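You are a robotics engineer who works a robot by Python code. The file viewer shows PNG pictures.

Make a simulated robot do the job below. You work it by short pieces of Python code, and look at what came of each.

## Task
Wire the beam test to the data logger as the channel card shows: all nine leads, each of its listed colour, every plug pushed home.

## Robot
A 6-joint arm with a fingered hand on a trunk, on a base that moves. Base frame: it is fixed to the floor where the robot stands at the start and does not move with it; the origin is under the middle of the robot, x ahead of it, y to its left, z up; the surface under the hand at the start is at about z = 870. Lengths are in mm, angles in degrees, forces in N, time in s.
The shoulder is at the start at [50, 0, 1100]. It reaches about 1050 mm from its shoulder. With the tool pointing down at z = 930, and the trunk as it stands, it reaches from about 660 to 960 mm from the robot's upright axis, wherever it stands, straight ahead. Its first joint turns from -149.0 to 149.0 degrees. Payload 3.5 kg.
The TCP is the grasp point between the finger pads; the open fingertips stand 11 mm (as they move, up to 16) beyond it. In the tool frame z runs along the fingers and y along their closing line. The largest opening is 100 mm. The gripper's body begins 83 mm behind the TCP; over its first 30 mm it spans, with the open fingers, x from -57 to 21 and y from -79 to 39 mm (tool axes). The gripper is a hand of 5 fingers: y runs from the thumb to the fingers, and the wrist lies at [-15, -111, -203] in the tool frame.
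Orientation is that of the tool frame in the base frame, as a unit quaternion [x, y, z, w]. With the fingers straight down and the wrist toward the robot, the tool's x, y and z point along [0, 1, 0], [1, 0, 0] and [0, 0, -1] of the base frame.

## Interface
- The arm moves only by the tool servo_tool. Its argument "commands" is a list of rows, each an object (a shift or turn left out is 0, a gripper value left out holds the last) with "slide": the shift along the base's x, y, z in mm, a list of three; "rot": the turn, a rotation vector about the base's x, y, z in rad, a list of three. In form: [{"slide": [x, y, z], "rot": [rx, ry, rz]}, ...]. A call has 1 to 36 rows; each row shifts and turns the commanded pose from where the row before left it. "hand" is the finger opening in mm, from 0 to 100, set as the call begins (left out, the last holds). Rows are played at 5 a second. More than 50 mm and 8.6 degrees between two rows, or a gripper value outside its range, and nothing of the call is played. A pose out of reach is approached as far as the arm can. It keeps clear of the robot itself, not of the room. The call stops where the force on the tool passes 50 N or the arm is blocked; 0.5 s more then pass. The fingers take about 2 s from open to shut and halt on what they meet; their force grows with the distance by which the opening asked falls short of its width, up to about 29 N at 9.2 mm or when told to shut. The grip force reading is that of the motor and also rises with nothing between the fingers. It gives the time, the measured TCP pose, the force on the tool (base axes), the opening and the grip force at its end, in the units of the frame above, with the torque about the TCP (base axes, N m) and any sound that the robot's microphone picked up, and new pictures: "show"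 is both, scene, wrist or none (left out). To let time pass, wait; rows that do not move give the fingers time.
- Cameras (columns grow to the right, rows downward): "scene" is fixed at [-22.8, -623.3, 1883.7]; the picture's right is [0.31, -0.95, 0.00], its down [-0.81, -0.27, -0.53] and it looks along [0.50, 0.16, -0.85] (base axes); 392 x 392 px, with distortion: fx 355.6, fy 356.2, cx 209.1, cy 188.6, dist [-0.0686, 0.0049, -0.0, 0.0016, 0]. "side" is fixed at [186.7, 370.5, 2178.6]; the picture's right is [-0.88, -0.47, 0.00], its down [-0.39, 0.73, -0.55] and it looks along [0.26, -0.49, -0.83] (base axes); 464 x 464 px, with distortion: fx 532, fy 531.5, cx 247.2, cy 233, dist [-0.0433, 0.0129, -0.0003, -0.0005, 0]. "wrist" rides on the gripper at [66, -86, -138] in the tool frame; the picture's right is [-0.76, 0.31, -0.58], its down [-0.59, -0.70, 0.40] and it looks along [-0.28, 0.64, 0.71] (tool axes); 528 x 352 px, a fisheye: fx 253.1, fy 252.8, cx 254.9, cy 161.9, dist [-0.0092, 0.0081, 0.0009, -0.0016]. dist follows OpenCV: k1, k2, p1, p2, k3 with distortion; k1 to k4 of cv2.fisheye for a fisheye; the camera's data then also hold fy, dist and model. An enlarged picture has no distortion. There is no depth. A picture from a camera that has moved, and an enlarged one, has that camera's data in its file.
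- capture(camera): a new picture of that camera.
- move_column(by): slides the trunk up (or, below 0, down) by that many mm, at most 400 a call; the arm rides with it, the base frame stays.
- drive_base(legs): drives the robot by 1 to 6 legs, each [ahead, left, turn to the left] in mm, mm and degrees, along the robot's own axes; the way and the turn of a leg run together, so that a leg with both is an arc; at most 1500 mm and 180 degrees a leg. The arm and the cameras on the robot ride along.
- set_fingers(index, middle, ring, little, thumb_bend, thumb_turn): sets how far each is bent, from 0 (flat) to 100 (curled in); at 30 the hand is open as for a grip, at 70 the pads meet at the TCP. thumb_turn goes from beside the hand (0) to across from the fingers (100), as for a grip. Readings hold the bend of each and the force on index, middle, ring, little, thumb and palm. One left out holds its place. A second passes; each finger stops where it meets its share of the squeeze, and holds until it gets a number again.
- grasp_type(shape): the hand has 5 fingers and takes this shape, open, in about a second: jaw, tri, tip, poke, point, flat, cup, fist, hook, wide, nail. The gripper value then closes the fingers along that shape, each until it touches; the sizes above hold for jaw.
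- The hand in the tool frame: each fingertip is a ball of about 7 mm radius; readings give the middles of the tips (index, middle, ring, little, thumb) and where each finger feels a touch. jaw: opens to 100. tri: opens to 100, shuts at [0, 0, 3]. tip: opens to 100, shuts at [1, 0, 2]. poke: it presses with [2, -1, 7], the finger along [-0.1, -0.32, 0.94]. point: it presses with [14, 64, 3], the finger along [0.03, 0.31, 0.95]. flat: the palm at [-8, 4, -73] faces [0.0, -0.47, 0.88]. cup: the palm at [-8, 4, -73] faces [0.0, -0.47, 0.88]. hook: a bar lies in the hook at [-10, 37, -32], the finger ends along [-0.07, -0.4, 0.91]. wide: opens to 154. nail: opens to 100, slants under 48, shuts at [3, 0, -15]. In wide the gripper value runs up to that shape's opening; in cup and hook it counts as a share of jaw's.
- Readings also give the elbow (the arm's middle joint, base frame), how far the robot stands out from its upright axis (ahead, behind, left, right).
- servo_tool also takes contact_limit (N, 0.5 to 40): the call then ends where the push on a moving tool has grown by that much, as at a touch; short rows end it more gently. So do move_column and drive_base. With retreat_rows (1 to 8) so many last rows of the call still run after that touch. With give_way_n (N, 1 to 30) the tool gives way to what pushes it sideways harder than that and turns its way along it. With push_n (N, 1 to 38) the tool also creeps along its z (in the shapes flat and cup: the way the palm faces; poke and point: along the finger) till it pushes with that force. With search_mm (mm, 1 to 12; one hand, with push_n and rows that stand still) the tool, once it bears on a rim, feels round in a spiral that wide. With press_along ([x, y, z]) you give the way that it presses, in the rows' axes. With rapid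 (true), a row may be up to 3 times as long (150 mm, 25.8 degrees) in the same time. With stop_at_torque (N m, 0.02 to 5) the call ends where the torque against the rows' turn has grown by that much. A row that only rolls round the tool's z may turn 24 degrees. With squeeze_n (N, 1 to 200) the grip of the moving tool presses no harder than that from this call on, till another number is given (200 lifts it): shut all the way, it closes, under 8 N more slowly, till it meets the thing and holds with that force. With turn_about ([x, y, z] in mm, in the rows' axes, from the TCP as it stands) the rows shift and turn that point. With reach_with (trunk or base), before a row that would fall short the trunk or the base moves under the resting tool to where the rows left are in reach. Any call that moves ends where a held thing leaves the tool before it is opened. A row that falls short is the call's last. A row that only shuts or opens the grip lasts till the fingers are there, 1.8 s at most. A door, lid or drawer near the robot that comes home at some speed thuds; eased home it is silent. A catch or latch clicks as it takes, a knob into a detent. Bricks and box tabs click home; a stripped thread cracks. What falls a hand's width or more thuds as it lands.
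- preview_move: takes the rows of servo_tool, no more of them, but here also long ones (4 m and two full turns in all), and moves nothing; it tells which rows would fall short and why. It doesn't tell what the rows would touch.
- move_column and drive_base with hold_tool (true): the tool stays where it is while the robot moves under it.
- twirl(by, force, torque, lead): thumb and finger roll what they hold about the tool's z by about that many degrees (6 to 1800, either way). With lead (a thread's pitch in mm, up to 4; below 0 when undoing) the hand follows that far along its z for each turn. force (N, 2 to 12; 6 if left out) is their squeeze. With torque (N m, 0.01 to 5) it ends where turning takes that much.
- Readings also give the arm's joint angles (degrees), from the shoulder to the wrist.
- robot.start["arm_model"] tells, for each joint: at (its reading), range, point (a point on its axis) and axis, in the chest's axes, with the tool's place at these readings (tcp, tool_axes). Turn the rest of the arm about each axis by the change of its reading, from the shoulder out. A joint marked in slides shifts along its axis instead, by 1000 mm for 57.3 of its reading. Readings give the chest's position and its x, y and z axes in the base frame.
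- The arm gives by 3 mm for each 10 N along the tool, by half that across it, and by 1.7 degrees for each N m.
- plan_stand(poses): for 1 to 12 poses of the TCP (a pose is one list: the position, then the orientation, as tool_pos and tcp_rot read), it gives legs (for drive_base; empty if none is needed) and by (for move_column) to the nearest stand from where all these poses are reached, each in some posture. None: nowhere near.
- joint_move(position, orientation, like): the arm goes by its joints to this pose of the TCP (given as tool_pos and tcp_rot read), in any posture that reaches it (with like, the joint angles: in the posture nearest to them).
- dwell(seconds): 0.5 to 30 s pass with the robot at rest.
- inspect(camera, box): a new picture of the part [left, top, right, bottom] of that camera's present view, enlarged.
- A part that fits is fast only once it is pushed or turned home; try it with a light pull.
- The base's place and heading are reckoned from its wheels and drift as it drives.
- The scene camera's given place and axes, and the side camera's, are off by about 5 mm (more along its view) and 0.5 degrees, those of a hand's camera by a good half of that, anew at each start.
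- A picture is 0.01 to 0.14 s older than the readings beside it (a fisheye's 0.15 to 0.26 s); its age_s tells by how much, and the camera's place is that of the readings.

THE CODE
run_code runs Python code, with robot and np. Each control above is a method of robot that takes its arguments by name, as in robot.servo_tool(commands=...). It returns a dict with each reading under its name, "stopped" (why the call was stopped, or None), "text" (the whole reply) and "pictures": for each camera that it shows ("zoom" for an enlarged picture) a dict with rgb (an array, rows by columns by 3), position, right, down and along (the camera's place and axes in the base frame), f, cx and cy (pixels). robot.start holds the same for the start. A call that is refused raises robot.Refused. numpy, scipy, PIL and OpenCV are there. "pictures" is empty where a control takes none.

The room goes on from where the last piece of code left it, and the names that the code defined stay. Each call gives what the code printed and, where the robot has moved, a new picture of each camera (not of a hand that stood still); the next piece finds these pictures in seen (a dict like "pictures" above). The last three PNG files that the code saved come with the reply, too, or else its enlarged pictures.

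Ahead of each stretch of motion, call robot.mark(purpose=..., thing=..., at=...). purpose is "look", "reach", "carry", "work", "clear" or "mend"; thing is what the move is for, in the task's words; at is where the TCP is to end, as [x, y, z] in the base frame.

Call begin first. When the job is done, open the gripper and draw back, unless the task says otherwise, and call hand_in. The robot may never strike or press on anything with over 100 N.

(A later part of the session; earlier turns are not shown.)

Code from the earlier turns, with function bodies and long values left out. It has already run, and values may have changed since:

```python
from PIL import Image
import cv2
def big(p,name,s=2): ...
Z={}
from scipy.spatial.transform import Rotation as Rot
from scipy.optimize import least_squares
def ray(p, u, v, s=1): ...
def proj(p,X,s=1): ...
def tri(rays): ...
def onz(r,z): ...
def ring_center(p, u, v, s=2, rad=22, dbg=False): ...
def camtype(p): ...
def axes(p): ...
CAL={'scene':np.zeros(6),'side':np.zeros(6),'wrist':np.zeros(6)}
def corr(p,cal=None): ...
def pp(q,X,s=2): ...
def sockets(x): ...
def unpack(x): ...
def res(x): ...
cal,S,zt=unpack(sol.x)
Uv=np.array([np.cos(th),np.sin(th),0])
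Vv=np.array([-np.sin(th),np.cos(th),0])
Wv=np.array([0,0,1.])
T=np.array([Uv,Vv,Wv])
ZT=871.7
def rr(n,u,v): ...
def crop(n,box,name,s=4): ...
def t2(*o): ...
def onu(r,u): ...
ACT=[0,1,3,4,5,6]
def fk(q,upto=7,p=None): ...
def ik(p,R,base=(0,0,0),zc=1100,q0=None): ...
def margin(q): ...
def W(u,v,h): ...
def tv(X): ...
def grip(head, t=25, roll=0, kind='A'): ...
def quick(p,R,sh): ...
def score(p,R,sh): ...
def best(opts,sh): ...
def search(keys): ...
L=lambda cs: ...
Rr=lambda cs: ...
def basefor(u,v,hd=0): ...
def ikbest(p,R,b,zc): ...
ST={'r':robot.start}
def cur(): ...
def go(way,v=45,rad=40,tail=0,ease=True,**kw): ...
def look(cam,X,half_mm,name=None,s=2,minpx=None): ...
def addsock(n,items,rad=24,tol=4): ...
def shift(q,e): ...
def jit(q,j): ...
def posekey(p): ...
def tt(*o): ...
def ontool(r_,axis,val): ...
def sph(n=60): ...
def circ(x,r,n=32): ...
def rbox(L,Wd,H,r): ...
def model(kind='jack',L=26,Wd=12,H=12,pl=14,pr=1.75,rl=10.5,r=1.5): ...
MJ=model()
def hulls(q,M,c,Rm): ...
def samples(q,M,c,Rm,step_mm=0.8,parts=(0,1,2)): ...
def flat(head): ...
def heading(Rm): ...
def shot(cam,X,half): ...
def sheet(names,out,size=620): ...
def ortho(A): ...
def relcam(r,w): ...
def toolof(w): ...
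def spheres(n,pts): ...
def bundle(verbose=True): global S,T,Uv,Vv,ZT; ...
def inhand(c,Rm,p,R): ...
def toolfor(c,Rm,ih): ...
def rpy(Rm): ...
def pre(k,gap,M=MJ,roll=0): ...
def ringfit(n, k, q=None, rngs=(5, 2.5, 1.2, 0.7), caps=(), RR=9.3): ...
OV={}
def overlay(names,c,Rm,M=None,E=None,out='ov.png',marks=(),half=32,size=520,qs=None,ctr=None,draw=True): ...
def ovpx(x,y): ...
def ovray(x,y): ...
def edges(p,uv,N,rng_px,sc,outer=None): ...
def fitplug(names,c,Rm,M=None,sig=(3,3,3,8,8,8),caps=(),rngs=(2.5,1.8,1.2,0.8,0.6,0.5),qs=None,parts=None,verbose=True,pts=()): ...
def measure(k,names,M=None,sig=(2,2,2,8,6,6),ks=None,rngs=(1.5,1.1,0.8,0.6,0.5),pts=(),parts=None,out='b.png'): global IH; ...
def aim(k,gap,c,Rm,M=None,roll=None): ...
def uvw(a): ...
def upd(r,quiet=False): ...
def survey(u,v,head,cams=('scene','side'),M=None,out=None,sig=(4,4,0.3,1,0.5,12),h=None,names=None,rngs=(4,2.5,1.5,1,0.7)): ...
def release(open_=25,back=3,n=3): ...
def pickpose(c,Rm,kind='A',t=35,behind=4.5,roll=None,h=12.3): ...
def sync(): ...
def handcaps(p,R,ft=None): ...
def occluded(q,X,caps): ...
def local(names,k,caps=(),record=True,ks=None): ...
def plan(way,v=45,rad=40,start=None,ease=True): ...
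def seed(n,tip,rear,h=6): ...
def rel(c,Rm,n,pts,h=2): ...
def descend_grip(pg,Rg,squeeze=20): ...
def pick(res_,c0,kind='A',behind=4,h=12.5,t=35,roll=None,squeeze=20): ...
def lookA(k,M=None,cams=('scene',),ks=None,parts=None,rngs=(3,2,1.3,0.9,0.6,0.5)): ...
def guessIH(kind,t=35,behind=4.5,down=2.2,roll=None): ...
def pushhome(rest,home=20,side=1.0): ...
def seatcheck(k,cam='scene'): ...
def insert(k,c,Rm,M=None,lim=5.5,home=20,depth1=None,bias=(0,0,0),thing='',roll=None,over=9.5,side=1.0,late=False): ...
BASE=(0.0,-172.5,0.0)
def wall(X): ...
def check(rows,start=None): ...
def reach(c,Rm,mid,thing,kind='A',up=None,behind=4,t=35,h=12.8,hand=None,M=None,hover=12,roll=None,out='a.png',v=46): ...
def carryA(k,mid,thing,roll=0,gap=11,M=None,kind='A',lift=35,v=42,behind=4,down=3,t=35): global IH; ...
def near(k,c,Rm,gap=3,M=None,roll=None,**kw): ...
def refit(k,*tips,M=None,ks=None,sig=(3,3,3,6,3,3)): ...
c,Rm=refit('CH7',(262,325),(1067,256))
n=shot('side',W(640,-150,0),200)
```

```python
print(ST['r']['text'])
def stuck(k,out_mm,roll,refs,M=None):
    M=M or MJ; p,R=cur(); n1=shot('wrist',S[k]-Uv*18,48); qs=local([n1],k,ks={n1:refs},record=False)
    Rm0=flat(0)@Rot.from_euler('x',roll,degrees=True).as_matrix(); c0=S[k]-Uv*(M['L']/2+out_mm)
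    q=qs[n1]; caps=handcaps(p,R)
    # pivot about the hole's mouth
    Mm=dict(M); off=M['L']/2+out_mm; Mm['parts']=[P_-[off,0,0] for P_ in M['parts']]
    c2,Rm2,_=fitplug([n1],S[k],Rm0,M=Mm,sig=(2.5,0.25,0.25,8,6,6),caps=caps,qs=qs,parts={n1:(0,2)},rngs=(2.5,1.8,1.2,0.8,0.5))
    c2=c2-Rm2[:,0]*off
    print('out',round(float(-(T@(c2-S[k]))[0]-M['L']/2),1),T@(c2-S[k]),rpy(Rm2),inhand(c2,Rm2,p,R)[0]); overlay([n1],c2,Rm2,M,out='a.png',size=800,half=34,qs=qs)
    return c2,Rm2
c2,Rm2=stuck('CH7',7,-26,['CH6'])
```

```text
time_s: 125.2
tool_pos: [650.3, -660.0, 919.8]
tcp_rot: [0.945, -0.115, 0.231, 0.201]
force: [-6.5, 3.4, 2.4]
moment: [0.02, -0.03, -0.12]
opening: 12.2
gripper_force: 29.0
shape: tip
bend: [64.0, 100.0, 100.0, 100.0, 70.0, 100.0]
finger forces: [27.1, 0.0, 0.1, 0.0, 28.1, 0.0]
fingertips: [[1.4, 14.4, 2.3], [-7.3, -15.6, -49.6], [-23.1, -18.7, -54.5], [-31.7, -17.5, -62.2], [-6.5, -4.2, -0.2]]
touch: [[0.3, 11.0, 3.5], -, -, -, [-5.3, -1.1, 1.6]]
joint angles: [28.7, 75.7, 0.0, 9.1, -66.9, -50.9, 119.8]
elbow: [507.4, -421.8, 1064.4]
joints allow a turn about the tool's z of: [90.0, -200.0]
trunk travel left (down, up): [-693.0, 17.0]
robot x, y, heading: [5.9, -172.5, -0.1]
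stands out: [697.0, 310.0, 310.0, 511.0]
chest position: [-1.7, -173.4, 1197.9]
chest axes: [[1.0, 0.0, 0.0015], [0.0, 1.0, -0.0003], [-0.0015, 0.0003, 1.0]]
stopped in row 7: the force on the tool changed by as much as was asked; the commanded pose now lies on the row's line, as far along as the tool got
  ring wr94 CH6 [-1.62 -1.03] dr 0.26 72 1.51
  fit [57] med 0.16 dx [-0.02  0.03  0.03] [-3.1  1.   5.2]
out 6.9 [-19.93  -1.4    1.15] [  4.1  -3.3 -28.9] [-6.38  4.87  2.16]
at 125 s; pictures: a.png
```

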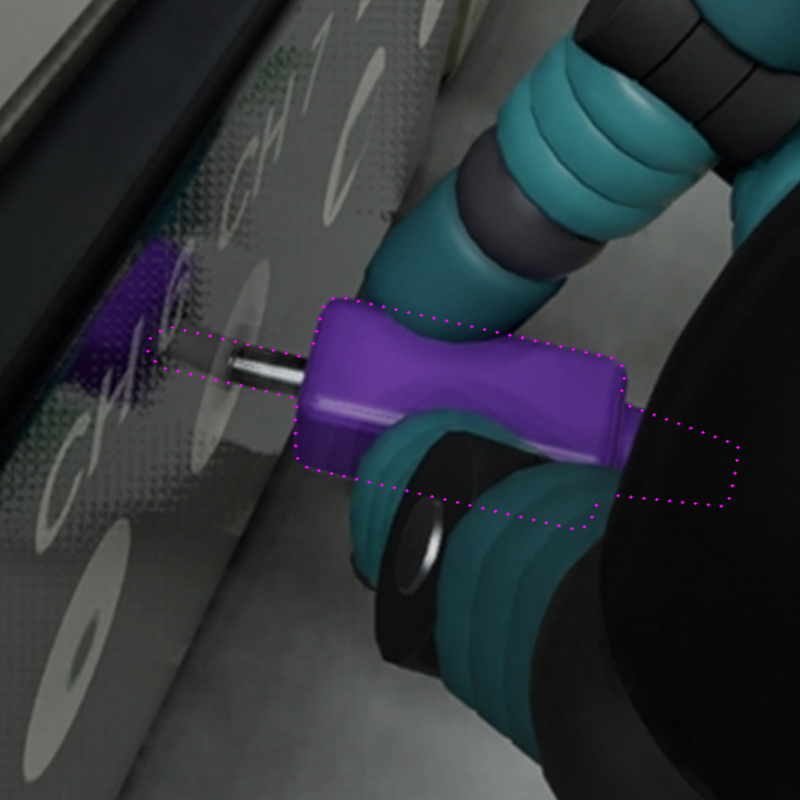

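```python
p,R=cur(); sdir=T.T@np.array([0,0.8,-0.6])
robot.mark(purpose='work',thing='purple plug, push into CH 7',at=(p+Uv*8).tolist())
rows=[{'slide':(sdir*2.8-Uv*1.0).tolist()},{'slide':(Uv*2).tolist()}]+[{'slide':(Uv*2.3+sdir*0.2).tolist()}]*5
r=upd(robot.servo_tool(commands=rows,contact_limit=16)); print(r['fingertips'][0],r['fingertips'][4],r['touch']); sync()
c2,Rm2=stuck('CH7',2,-28,['CH6'])
```

```text
t 127.2 stop stopped in row 7: the force on the tool changed by as much a uvh [ 825.4 -424.7   48.4] F [-6.9 -3.   2.8] open 12.1 grip 29.0 ff [28.0, 0.0, 0.1, 0.1, 24.8, 0.1] q [28.0, 76.0, 9.0, -67.0, -51.0, 121.0] chest 1197.8
[1.3, 16.5, 3.7] [-7.0, -1.9, 0.5] [[0.6, 13.5, 3.1], None, None, None, [-6.1, 0.3, -0.3]]
   cam-read [-0.2  0.9  1.5]
  ring wr95 CH6 [ 0.19 -0.86] dr 0.24 72 0.44
  fit [53] med 0.27 dx [ 0.23  0.09 -0.03] [-3.3  1.1  3.9]
out 1.7 [-14.73  -0.69   0.69] [  2.9  -2.9 -31.2] [-3.62  6.14  5.29]
at 127 s; pictures: scene, wrist, side, a.png
```

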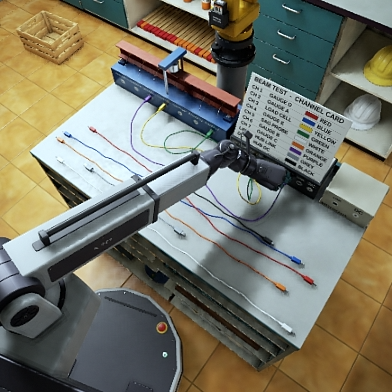

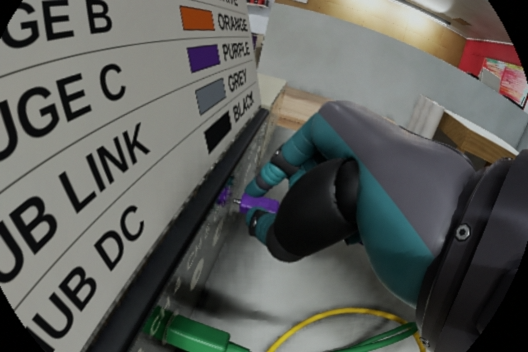

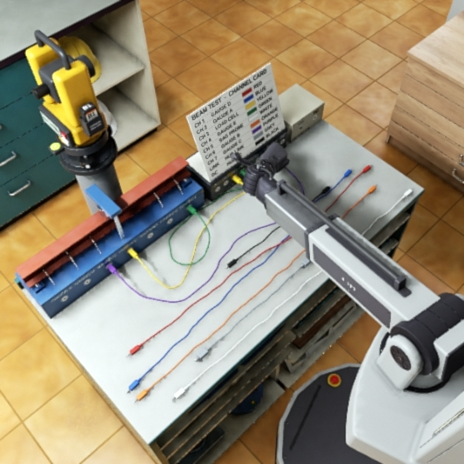

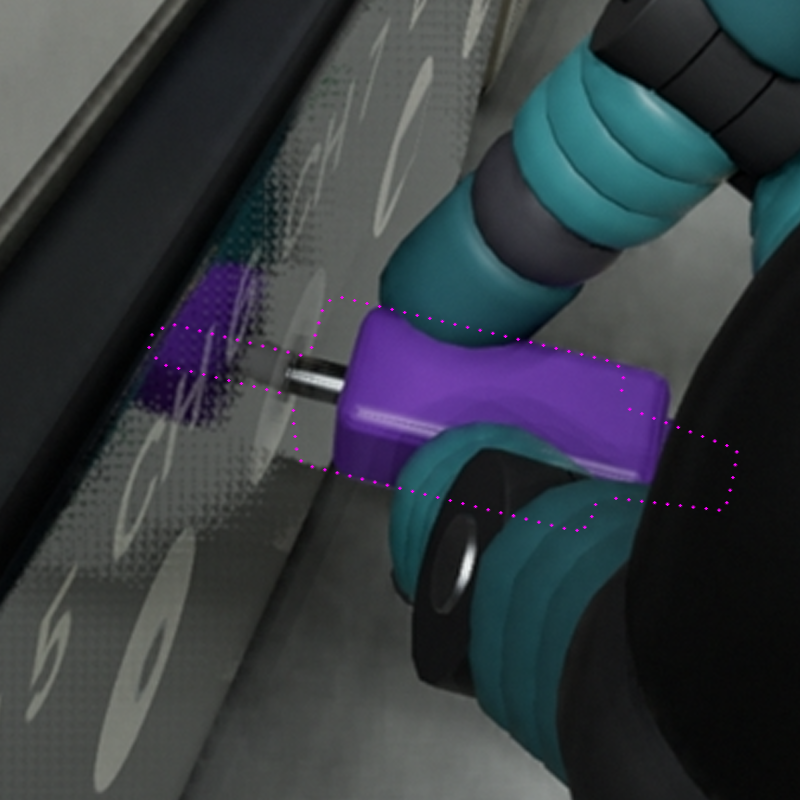

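```python
print(ST['r']['moment'])
c2,Rm2=stuck('CH7',5.5,-30,['CH6'])
p,R=cur(); ih=inhand(c2,Rm2,p,R)[0]
d=R@(ih-np.array([4.5,1.5,5.9]))-Uv*2.5+R[:,1]*1.0; print(T@d)
robot.mark(purpose='mend',thing='purple plug, grip anew',at=(p+d).tolist())
r=upd(robot.servo_tool(commands=[{'slide':(-Uv*2.5+R[:,1]*2).tolist()}]+[{'slide':[0,0,0]}]*2,hand=22)); print(r['fingertips'][0],r['fingertips'][4])
d2=d-(-Uv*2.5+R[:,1]*2)
r=upd(robot.servo_tool(commands=[{'slide':(d2/2).tolist()}]*2)); print(r['fingertips'][0],r['fingertips'][4]); sync()
c2,Rm2=stuck('CH7',5.5,-30,['CH6'])
```

```text
[-0.04, -0.05, -0.2]
  ring wr96 CH6 [ 0.19 -0.87] dr 0.25 72 0.46
  fit [59] med 0.11 dx [ 0.28  0.12 -0.01] [-0.1  0.1  4.2]
out 5.2 [-18.17  -1.05   0.64] [  3.6  -2.2 -30. ] [-6.65  6.55  3.69]
[-13.36  -6.72  -1.66]
t 128.3 stop  uvh [ 826.  -422.6   47. ] F [0.6 0.8 0.7] open 22.1 grip 0.0 ff [0.1, 0.1, 0.0, 0.1, 0.1, 0.0] q [29.0, 75.0, 9.0, -67.0, -50.0, 120.0] chest 1196.9
[1.7, 21.0, 4.1] [-7.3, -8.1, 1.0]
t 129.2 stop  uvh [ 814.3 -429.3   43.1] F [-0.3  0.   0.7] open 22.4 grip 0.0 ff [0.1, 0.0, 0.1, 0.0, 0.0, 0.1] q [29.0, 75.0, 9.0, -68.0, -49.0, 120.0] chest 1197.0
[0.7, 20.0, 4.0] [-0.8, -18.6, 2.6]
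   cam-read [-0.4  0.3  3.4]
  ring wr97 CH6 [ 0.39 -0.68] dr 0.3 72 0.59
  fit [143] med 0.12 dx [-0.24  0.07  0.04] [ 2.2  1.7 -0.1]
out 5.7 [-18.73   0.38   0.46] [ -0.9  -1.4 -27.8] [5.15 1.23 4.63]
at 129 s; pictures: scene, wrist, side, a.png
```

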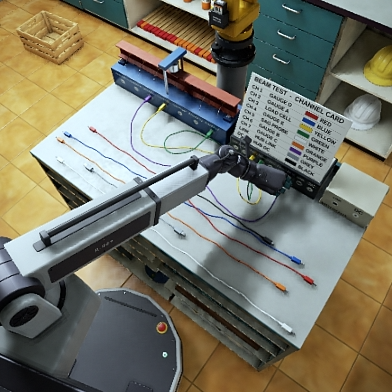

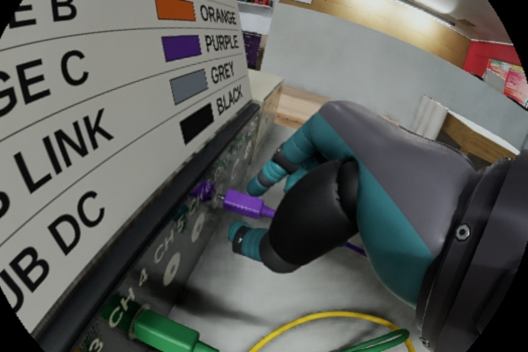

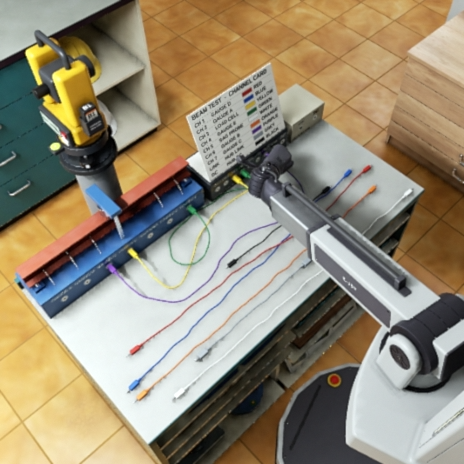

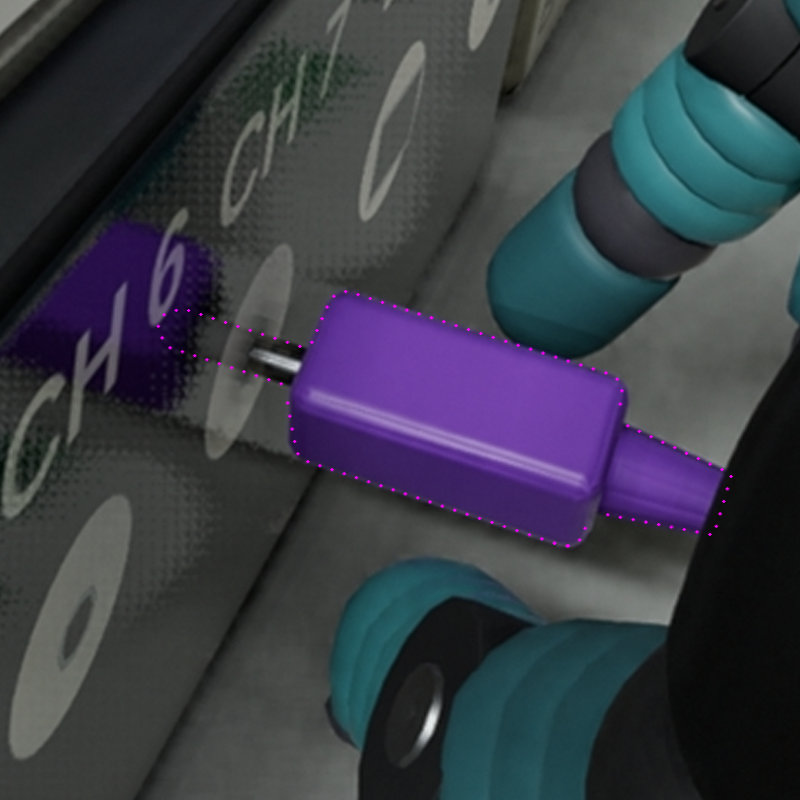

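```python
def pushhome(rest,home=20,side=1.0,lead=7,squeeze=22):
    F=T@np.array(ST['r']['force']); p,R=cur(); n=int(np.ceil(rest/2.6)); y=np.clip(F[1:]*0.5,-1.2,1.2)*(np.abs(F[1:])>1)
    a=np.cross(Uv,R[:,1]); a/=np.linalg.norm(a); ft=np.array(ST['r']['fingertips']); m=R@((ft[0]+ft[4])/2)
    rv=a*np.radians(lead)/n
    rows=[{'slide':(Uv*rest/n-np.cross(rv,m)+(T.T@np.r_[0,y] if i==0 else 0)-(R[:,1]*side/2 if i in(2,3) else 0)).tolist(),'rot':rv.tolist()} for i in range(n)]
    r=upd(robot.servo_tool(commands=rows,contact_limit=home,squeeze_n=squeeze)); print(r['fingertips'][0],r['fingertips'][4],r['moment']); return r
r=upd(robot.servo_tool(commands=[{'slide':[0,0,0]}],hand=0,squeeze_n=22))
if min(r['finger forces'][0],r['finger forces'][4])<4: r=upd(robot.servo_tool(commands=[{'slide':[0,0,0]}]*2))
print(r['fingertips'][0],r['fingertips'][4])
robot.mark(purpose='work',thing='purple plug, push into CH 7',at=(cur()[0]+Uv*7).tolist())
r=pushhome(5.7+9.5,home=22,side=0.6); seatcheck('CH7')
```

```text
t 131.1 stop  uvh [ 817.3 -429.1   45.2] F [ 2.7  2.9 -0.4] open 16.6 grip 21.5 ff [16.5, 0.0, 0.0, 0.0, 18.6, 0.0] q [29.0, 75.0, 9.0, -68.0, -49.0, 120.0] chest 1197.0
[0.3, 14.1, 3.5] [-0.7, -6.8, 0.5]
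t 132.7 stop  uvh [ 825.4 -428.2   47. ] F [-18.1   3.6   0.2] open 15.7 grip 22.1 ff [14.8, 0.0, 0.1, 0.1, 20.1, 0.0] q [28.0, 75.0, 10.0, -68.0, -57.0, 126.0] chest 1198.6
[0.3, 14.1, 3.5] [-8.7, -5.0, 0.8] [0.02, -0.05, -0.2]
   cam-read [-0.7  0.3 -0. ]
at 133 s; pictures: scene, wrist, side, a.png
```

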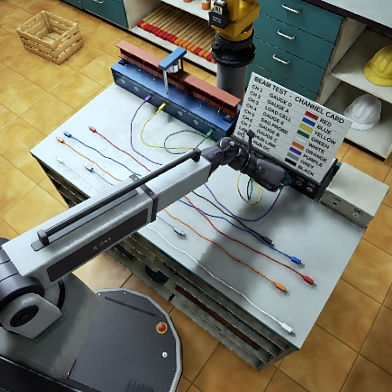

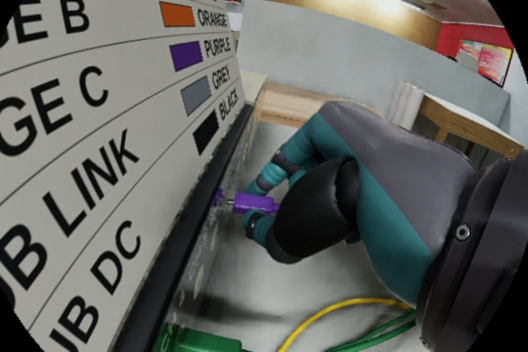

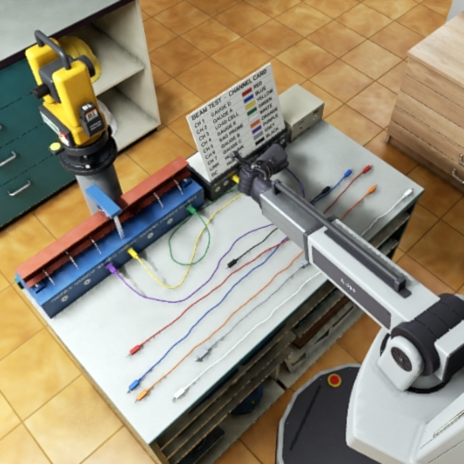

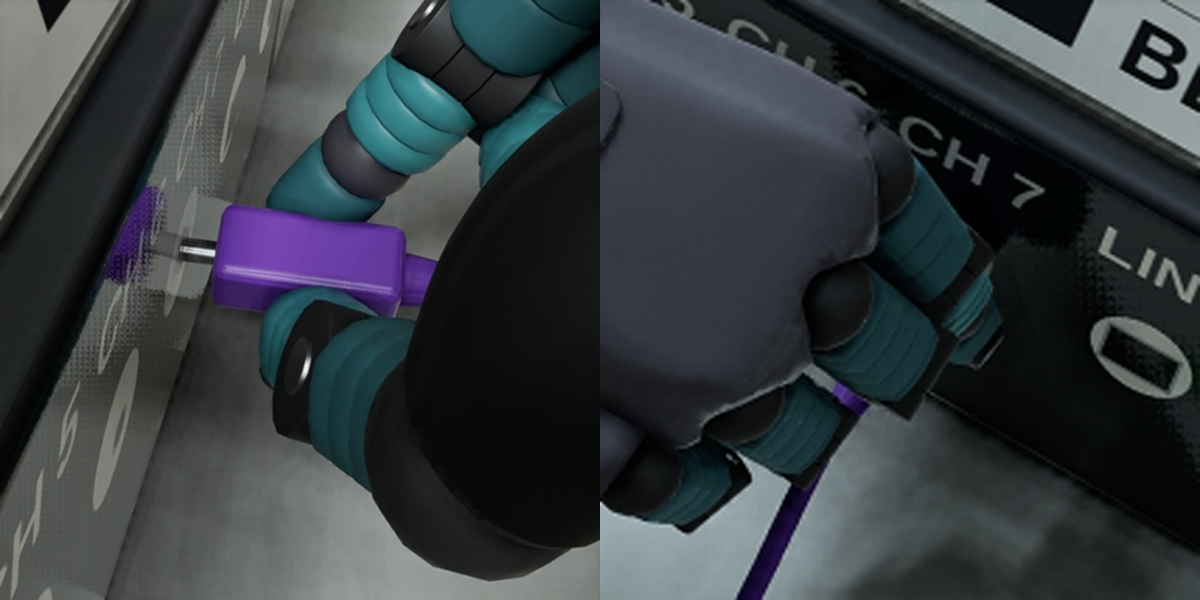

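```python
def mhole(k):
    r=ST['r']; F=np.array(r['force']); p=np.array(r.get('raw',r['tool_pos'])); M=np.array(r['moment'])*1000+np.cross(p-(S[k]+Uv*4),F); print('   F',(T@F).round(1),'M at hole',(T@M).round()); return T@F,T@M
mhole('CH7'); p,R=cur()
rows=[{'slide':(-R[:,1]*1.8+Uv*0.3).tolist()}]*3+[{'slide':[0,0,0]}]
r=upd(robot.servo_tool(commands=rows,contact_limit=14)); print(r['fingertips'][0],r['fingertips'][4]); mhole('CH7'); seatcheck('CH7')
```

```text
F [-18.1   3.6   0.2] M at hole [  29.  -70. -213.]
t 133.7 stop  uvh [ 828.4 -425.4   45.4] F [-10.8  -2.9   2.4] open 15.1 grip 21.9 ff [20.2, 0.0, 0.0, 0.0, 17.0, 0.0] q [27.0, 75.0, 10.0, -69.0, -57.0, 127.0] chest 1198.5
  >> heard: snap
[0.2, 15.9, 3.8] [-6.9, -3.9, -0.4]
   F [-10.8  -2.9   2.4] M at hole [-27. -32. -75.]
   cam-read [-0.4  1.3  0.5]
at 134 s; pictures: scene, wrist, side, a.png
```

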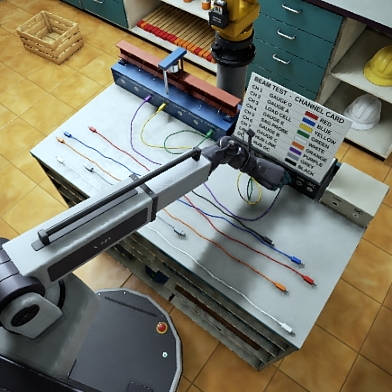

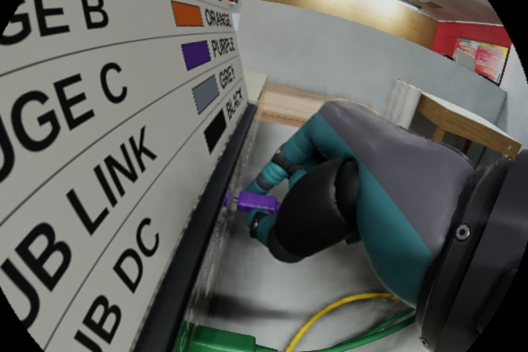

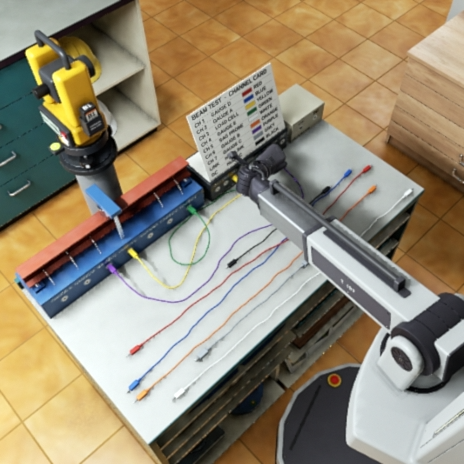

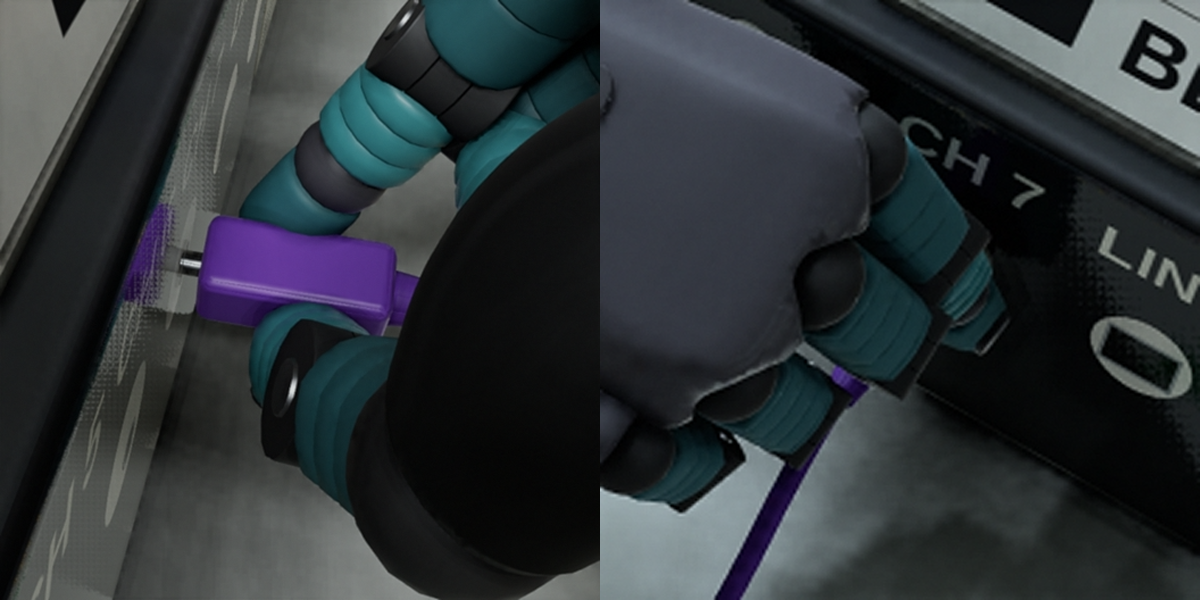

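```python
p,R=cur()
rows=[{'slide':(-R[:,1]*0.7+Uv*2).tolist()}]*4
r=upd(robot.servo_tool(commands=rows,contact_limit=14,squeeze_n=29)); print(r['fingertips'][0],r['fingertips'][4]); mhole('CH7'); seatcheck('CH7')
```

```text
t 134.8 stop  uvh [ 831.  -423.8   44.3] F [-19.5  -5.7   3.3] open 15.2 grip 29.0 ff [27.8, 0.0, 0.0, 0.0, 21.4, 0.0] q [27.0, 75.0, 11.0, -69.0, -58.0, 127.0] chest 1198.9
[-1.0, 16.9, 3.5] [-10.0, -1.4, -2.5]
   F [-19.5  -5.7   3.3] M at hole [  28.  -33. -118.]
   cam-read [0.5 1.4 0.6]
at 135 s; pictures: scene, wrist, side, a.png
```

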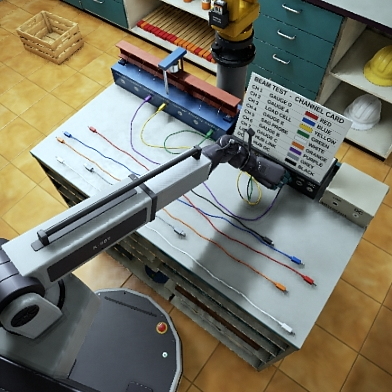

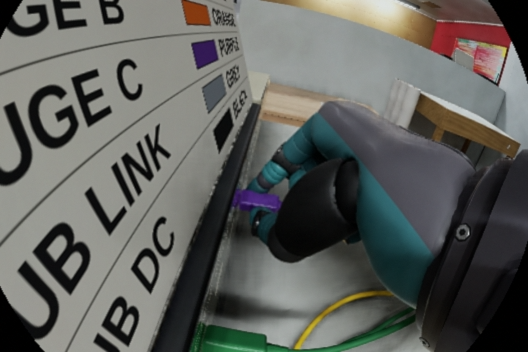

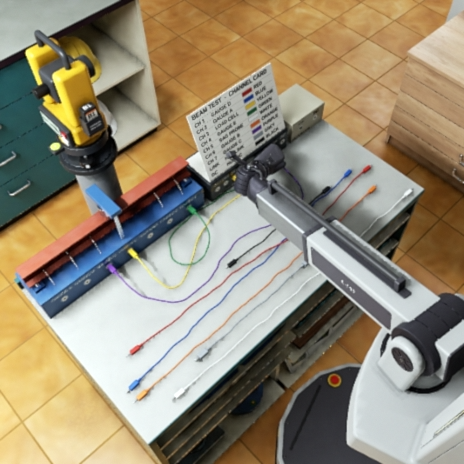

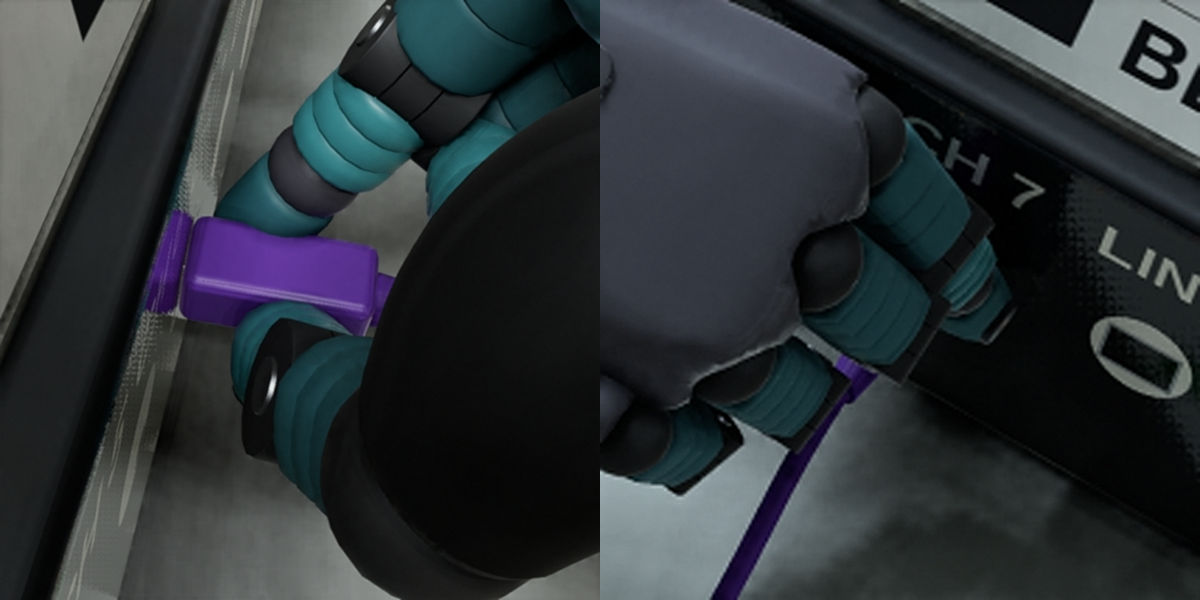

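```python
n=shot('scene',W(635,-440,0),100); big(Z[n],'a.png'); nK=n
def topview(cam,out,u0=400,u1=900,v0=-740,v1=400,s=1.3,h=2):
    im=np.zeros((int((u1-u0)*s),int((v1-v0)*s),3),np.uint8)
    nv=4;nu=2
    for i in range(nu):
        for j in range(nv):
            ua,ub=u1-(u1-u0)*i/nu,u1-(u1-u0)*(i+1)/nu; va,vb=v1-(v1-v0)*j/nv,v1-(v1-v0)*(j+1)/nv
            z=look(cam,W((ua+ub)/2,(va+vb)/2,0),215); q=corr(z)
            r0,r1=int((u1-ua)*s),int((u1-ub)*s); c0,c1=int((v1-va)*s),int((v1-vb)*s)
            rr_,cc_=np.mgrid[r0:r1,c0:c1]; X=np.stack([u1-rr_/s,v1-cc_/s,np.full(rr_.shape,ZT+h)],-1)@T
            uv=pp(q,X,1).astype(np.float32); im[r0:r1,c0:c1]=cv2.remap(z['rgb'],uv[...,0],uv[...,1],cv2.INTER_CUBIC)
    for u in range(u0,u1,100): cv2.putText(im,str(u),(2,int((u1-u)*s)),0,0.45,(255,0,255),1); cv2.line(im,(0,int((u1-u)*s)),(12,int((u1-u)*s)),(255,0,255),1)
    for v in range(-700,v1,100):
        cv2.putText(im,str(v),(int((v1-v)*s)-12,14),0,0.45,(255,0,255),1)
        for u in range(u0,u1,100): cv2.drawMarker(im,(int((v1-v)*s),int((u1-u)*s)),(255,0,255),cv2.MARKER_CROSS,5,1)
    Image.fromarray(im).save(out)
topview('scene','b.png'); topview('side','c.png')
```

```text
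at 135 s; pictures: a.png, b.png, c.png
```

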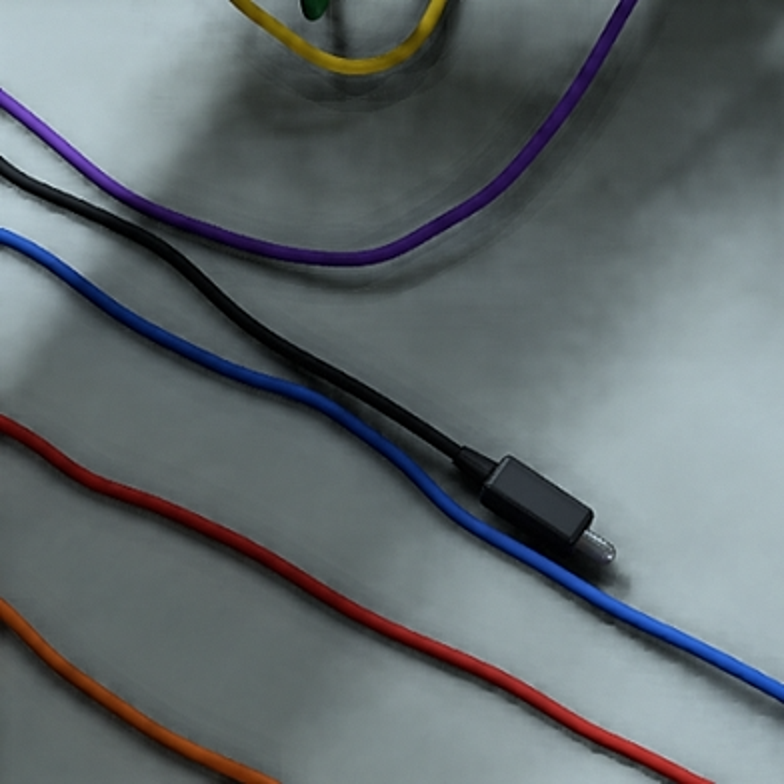

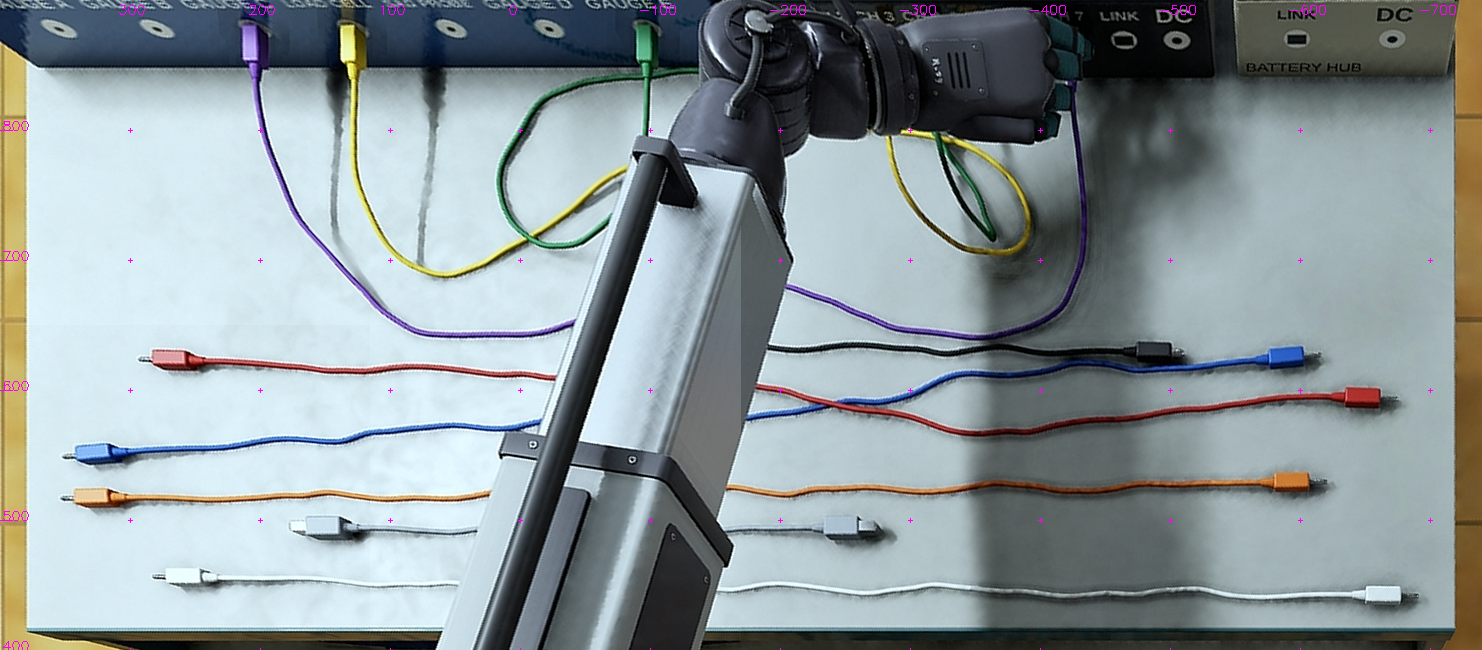

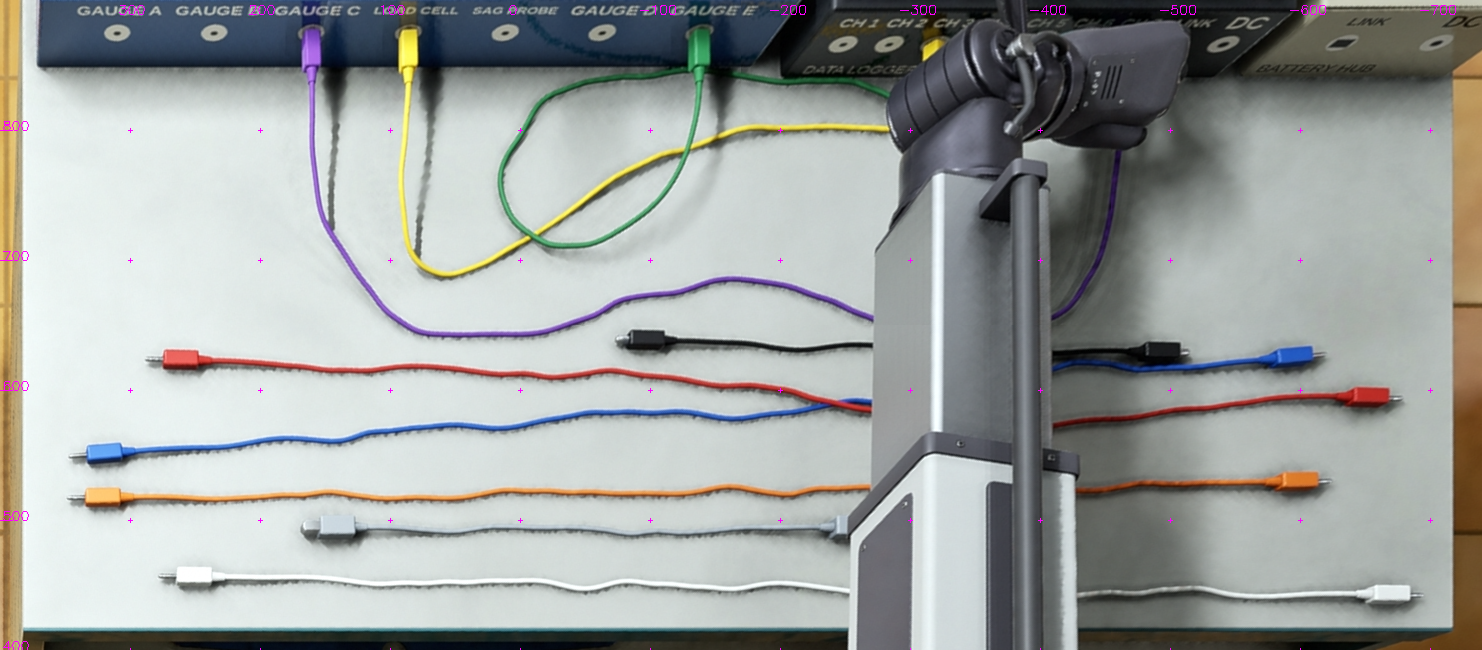

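```python
def iks(p,R,b=None,zc=1198):
    b=b or BASE; out=[]
    for q0 in ([0,85,0,10,0,-60,0],[0,85,0,10,-40,-80,110],[20,85,0,10,-20,-110,160],[20,85,0,10,40,-80,-110],[0,85,0,10,40,-100,-165],[30,80,0,10,0,-30,-120],[30,80,0,10,0,40,60]):
        q,e=ik(p,R,b,zc,q0); q[[4,5,6]]=(q[[4,5,6]]+180)%360-180
        if e<1e-6 and not any(np.allclose(q,o,atol=1) for o in out): out.append(q)
    return [(o[ACT].round().tolist(),round(float(margin(o)),1)) for o in out]
for t in (25,35,42):
    print('greyL B',t,iks(W(495,135,14),grip(90,t,-3,'B')))
    print('greyR A',t,iks(W(493,-250,14),grip(-90,t,3,'A')))
print('HLINK B-90',iks(S['HLINK']-Uv*16,grip(0,35,-93,'B')))
print('LINK A+90',iks(S['LINK']-Uv*16,grip(0,35,93,'A')))
print('LINK A',iks(S['LINK']-Uv*16,grip(0,35,3,'A')))
print('2nd A',iks(W(490,-500,14),grip(130,35,3,'A')))
for X,h,ro in [((520,50,130),70,-3),((530,-200,230),40,-20),((540,-450,290),10,-50),((540,-700,280),0,-80),((700,-640,170),0,-93)]:
    print(X,iks(W(*X),grip(h,35,ro,'B')))
```

```text
greyL B 25 [([-5.0, 78.0, 4.0, 33.0, -102.0, -166.0], 6.1)]
greyR A 25 [([18.0, 75.0, 2.0, -21.0, -110.0, -172.0], -0.2), ([18.0, 75.0, 2.0, 159.0, 110.0, 8.0], 4.6)]
greyL B 35 [([-2.0, 76.0, 4.0, 39.0, -101.0, -174.0], -2.0), ([-2.0, 76.0, 4.0, -141.0, 101.0, 6.0], 12.7)]
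greyR A 35 [([15.0, 73.0, 2.0, -27.0, -111.0, -165.0], 3.5), ([15.0, 73.0, 2.0, 153.0, 111.0, 15.0], 3.5)]
greyL B 42 [([0.0, 74.0, 4.0, 44.0, -101.0, -180.0], -7.8), ([0.0, 74.0, 4.0, -136.0, 101.0, 0.0], 12.3)]
greyR A 42 [([13.0, 71.0, 3.0, -31.0, -113.0, -160.0], 2.4), ([13.0, 71.0, 3.0, 149.0, 113.0, 20.0], 2.4)]
HLINK B-90 [([42.0, 75.0, 12.0, -50.0, -35.0, -117.0], 22.8), ([41.0, 75.0, 12.0, 130.0, 35.0, 63.0], 22.8)]
LINK A+90 [([57.0, 77.0, 18.0, 55.0, -87.0, 78.0], 5.0)]
LINK A [([38.0, 79.0, 9.0, -34.0, -42.0, 101.0], 32.6)]
2nd A [([71.0, 77.0, 11.0, 35.0, -108.0, -78.0], 6.5), ([71.0, 77.0, 11.0, -145.0, 108.0, 102.0], 6.5)]
(520, 50, 130) [([10.0, 88.0, 0.0, 44.0, -105.0, -160.0], 0.7), ([10.0, 88.0, 0.0, -136.0, 105.0, 20.0], 0.7)]
(530, -200, 230) [([40.0, 104.0, -3.0, 36.0, -107.0, -159.0], -12.0), ([40.0, 104.0, -3.0, -144.0, 107.0, 21.0], -12.0)]
(540, -450, 290) [([56.0, 111.0, -2.0, 15.0, -87.0, -161.0], -7.2), ([56.0, 111.0, -2.0, -165.0, 87.0, 19.0], -7.2)]
(540, -700, 280) [([68.0, 100.0, 3.0, 0.0, -55.0, -172.0], -0.3), ([68.0, 100.0, 3.0, -180.0, 55.0, 8.0], -15.7)]
(700, -640, 170) [([50.0, 85.0, 6.0, -34.0, -37.0, -139.0], 21.3), ([50.0, 85.0, 6.0, 146.0, 37.0, 41.0], 18.3)]
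at 135 s; pictures: none, as the robot has not moved
```

```python
p,R=cur(); robot.mark(purpose='clear',thing='purple plug',at=W(765,-400,120).tolist())
r=upd(robot.servo_tool(commands=[{'slide':(-Uv*5+R[:,1]*5).tolist()}]+[{'slide':[0,0,0]}]*2,hand=24)); print(r['fingertips'][0],r['fingertips'][4])
p,R=cur(); upr=Rot.from_rotvec(Uv*np.radians(-22)).apply(Wv)
way=[(p+upr*45-Uv*12,R),(W(735,-385,135),grip(15,25,-5))]
check(plan(way,42,50)); r=go(way,v=42,rad=50)
b3=basefor(20,-400); print(b3,BASE)
robot.mark(purpose='reach',thing='grey lead, right plug',at=W(493,-250,14).tolist())
r=upd(robot.drive_base(legs=[[b3[0]-BASE[0],b3[1]-BASE[1],0]],hold_tool=True)); print(r['text'])
p,R=sync()
n1=shot('wrist',S['CH7']-Uv*15,60); n2=shot('scene',S['CH7']-Uv*15,45); sheet([n1,n2],'a.png',700)
```

```text
t 135.9 stop  uvh [ 833.3 -423.7   42.7] F [-0.5  1.   0. ] open 24.2 grip 0.0 ff [0.3, 0.0, 0.1, 0.1, 0.4, 0.0] q [27.0, 75.0, 10.0, -69.0, -56.0, 126.0] chest 1197.5
[0.0, 22.0, 3.2] [-8.4, -6.1, -1.2]
   check margin (8.8, 9, [34.0, 87.0, 3.0, -32.0, -49.0, 80.0]) clear (26.2, 0, 0)
t 138.4 stop  uvh [ 734.7 -386.6  135.4] F [-0.6  0.8  1.1] open 27.7 grip 0.1 ff [0.0, 0.0, 0.2, 0.1, 0.0, 0.0] q [34.0, 87.0, 3.0, -32.0, -48.0, 80.0] chest 1197.6
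   err [-0.3 -1.6  0.4] [ 0.22 -0.04  0.35]
(np.float64(-155.4893167696215), np.float64(-386.493523056012), 0) (0.0, -172.5, 0.0)
t 144.1 stop  uvh [ 735.  -382.8  135.6] F [ 0.2  0.3 -1. ] open 27.7 grip 0.1 ff [0.1, 0.0, 0.0, 0.1, 0.0, 0.1] q [8.0, 88.0, 7.0, -44.0, -65.0, 104.0] chest 1198.4
time_s: 144.1
tool_pos: [580.1, -591.8, 1005.6]
tcp_rot: [0.975, -0.013, 0.217, 0.047]
force: [0.3, 0.2, -1.0]
moment: [0.02, -0.03, -0.01]
opening: 27.7
gripper_force: 0.1
shape: tip
bend: [59.0, 91.0, 94.0, 96.0, 61.0, 100.0]
finger forces: [0.1, 0.0, 0.0, 0.1, 0.0, 0.1]
fingertips: [[-0.2, 19.4, 3.9], [-9.1, -12.1, -32.5], [-23.6, -16.7, -40.7], [-33.0, -16.5, -49.5], [0.6, -20.3, 3.5]]
joint angles: [7.5, 87.5, 0.0, 6.7, -44.1, -65.2, 103.9]
elbow: [388.5, -449.7, 1175.9]
trunk travel left (down, up): [-693.0, 17.0]
robot x, y, heading: [-153.8, -383.7, 0.1]
stands out: [753.0, 339.0, 310.0, 315.0]
chest position: [-156.5, -385.1, 1198.4]
chest axes: [[1.0, 0.0031, 0.0009], [-0.0031, 1.0, 0.0], [-0.0009, 0.0, 1.0]]
   cam-read [-0.6  0.7  0.6]
at 144 s; pictures: scene, wrist, side, a.png
```

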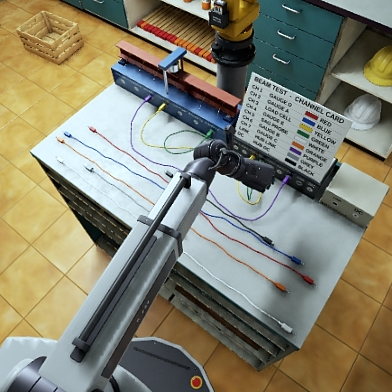

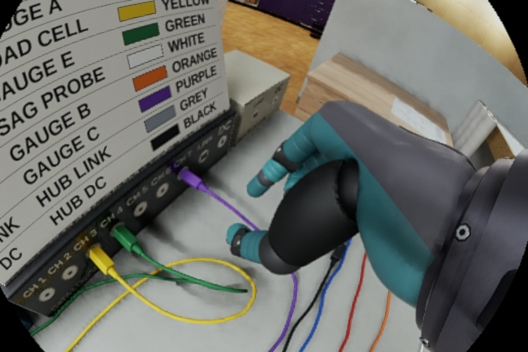

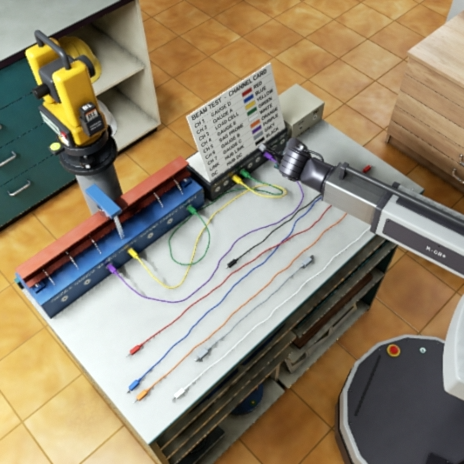

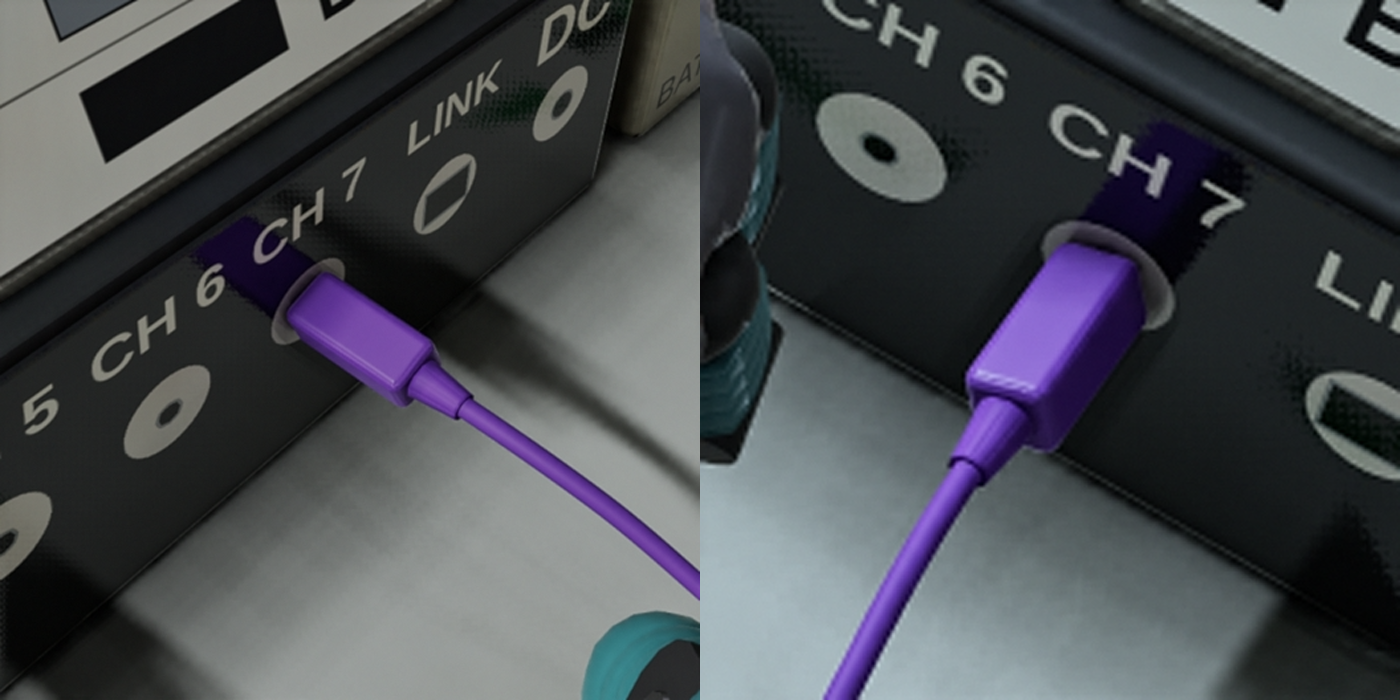

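```python
ROOM=[np.eye(3),np.zeros(3)]
def corr(p,cal=None):
    cal=cal or CAL; ty=camtype(p); c=cal[ty]; A=ortho(axes(p)); q=dict(p)
    pos=p['position']+c[:3]@A; A2=Rot.from_rotvec(c[3:]).as_matrix().T@A
    if ty!='wrist': pos=ROOM[0]@pos+ROOM[1]; A2=A2@ROOM[0].T
    q['position']=pos; q['right'],q['down'],q['along']=A2
    return q
def rebase(M,t):
    global Uv,Vv,T
    ROOM[0],ROOM[1]=M@ROOM[0],M@ROOM[1]+t
    for k in S: S[k]=M@S[k]+t
    Uv,Vv=M@Uv,M@Vv; T=np.array([Uv,Vv,Wv])
def W(u,v,h): return T.T@np.array([u,v,ZT+h])+ROOM[1]
def tv(X): Y=T@(np.array(X)-ROOM[1]); Y[2]-=ZT; return Y
def register(ks,rng_=8):
    data=[]
    for k in ks:
        n=shot('wrist',S[k],28); x,sc,m,med=ringfit(n,k,rngs=(rng_,)); q=corr(Z[n]); print(k,(x[:2]/sc).round(2),m,round(med,2))
        if m>55: data.append((q,S[k].copy(),pp(q,S[k],1)+x[:2],sc))
    c0=np.mean([d[1] for d in data],0)
    def tf(x): M=Rot.from_euler('z',x[2],degrees=True).as_matrix(); return M,c0-M@c0+[x[0],x[1],0]
    def f(x):
        M,t=tf(x); return np.concatenate([(pp(q,M@X+t+[0,0,x[3]],1)-u)/sc/0.15 for q,X,u,sc in data]+[x/[5,5,0.3,0.8]])
    so=least_squares(f,np.zeros(4)); print('shift uv',T@np.r_[so.x[:2],0],'rot',so.x[2].round(2),'z',so.x[3].round(2),'cost',so.cost.round(1)); return tf(so.x)
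M_,t_=register(['CH1','CH2','CH5','CH6','DC'])
rebase(M_,t_); BASE=(-156.0,-385.0,-0.15)
```

```text
CH1 [-2.58  2.78] 72 0.72
CH2 [-2.01  2.21] 72 0.74
CH5 [-1.63  1.37] 72 0.49
CH6 [-1.52  1.16] 72 0.56
DC [-1.47  0.57] 72 0.69
shift uv [-0.32  2.04  0.  ] rot 0.24 z 0.28 cost 1.1
at 144 s; pictures: 463_zoom.png, 465_zoom.png, 467_zoom.png
```

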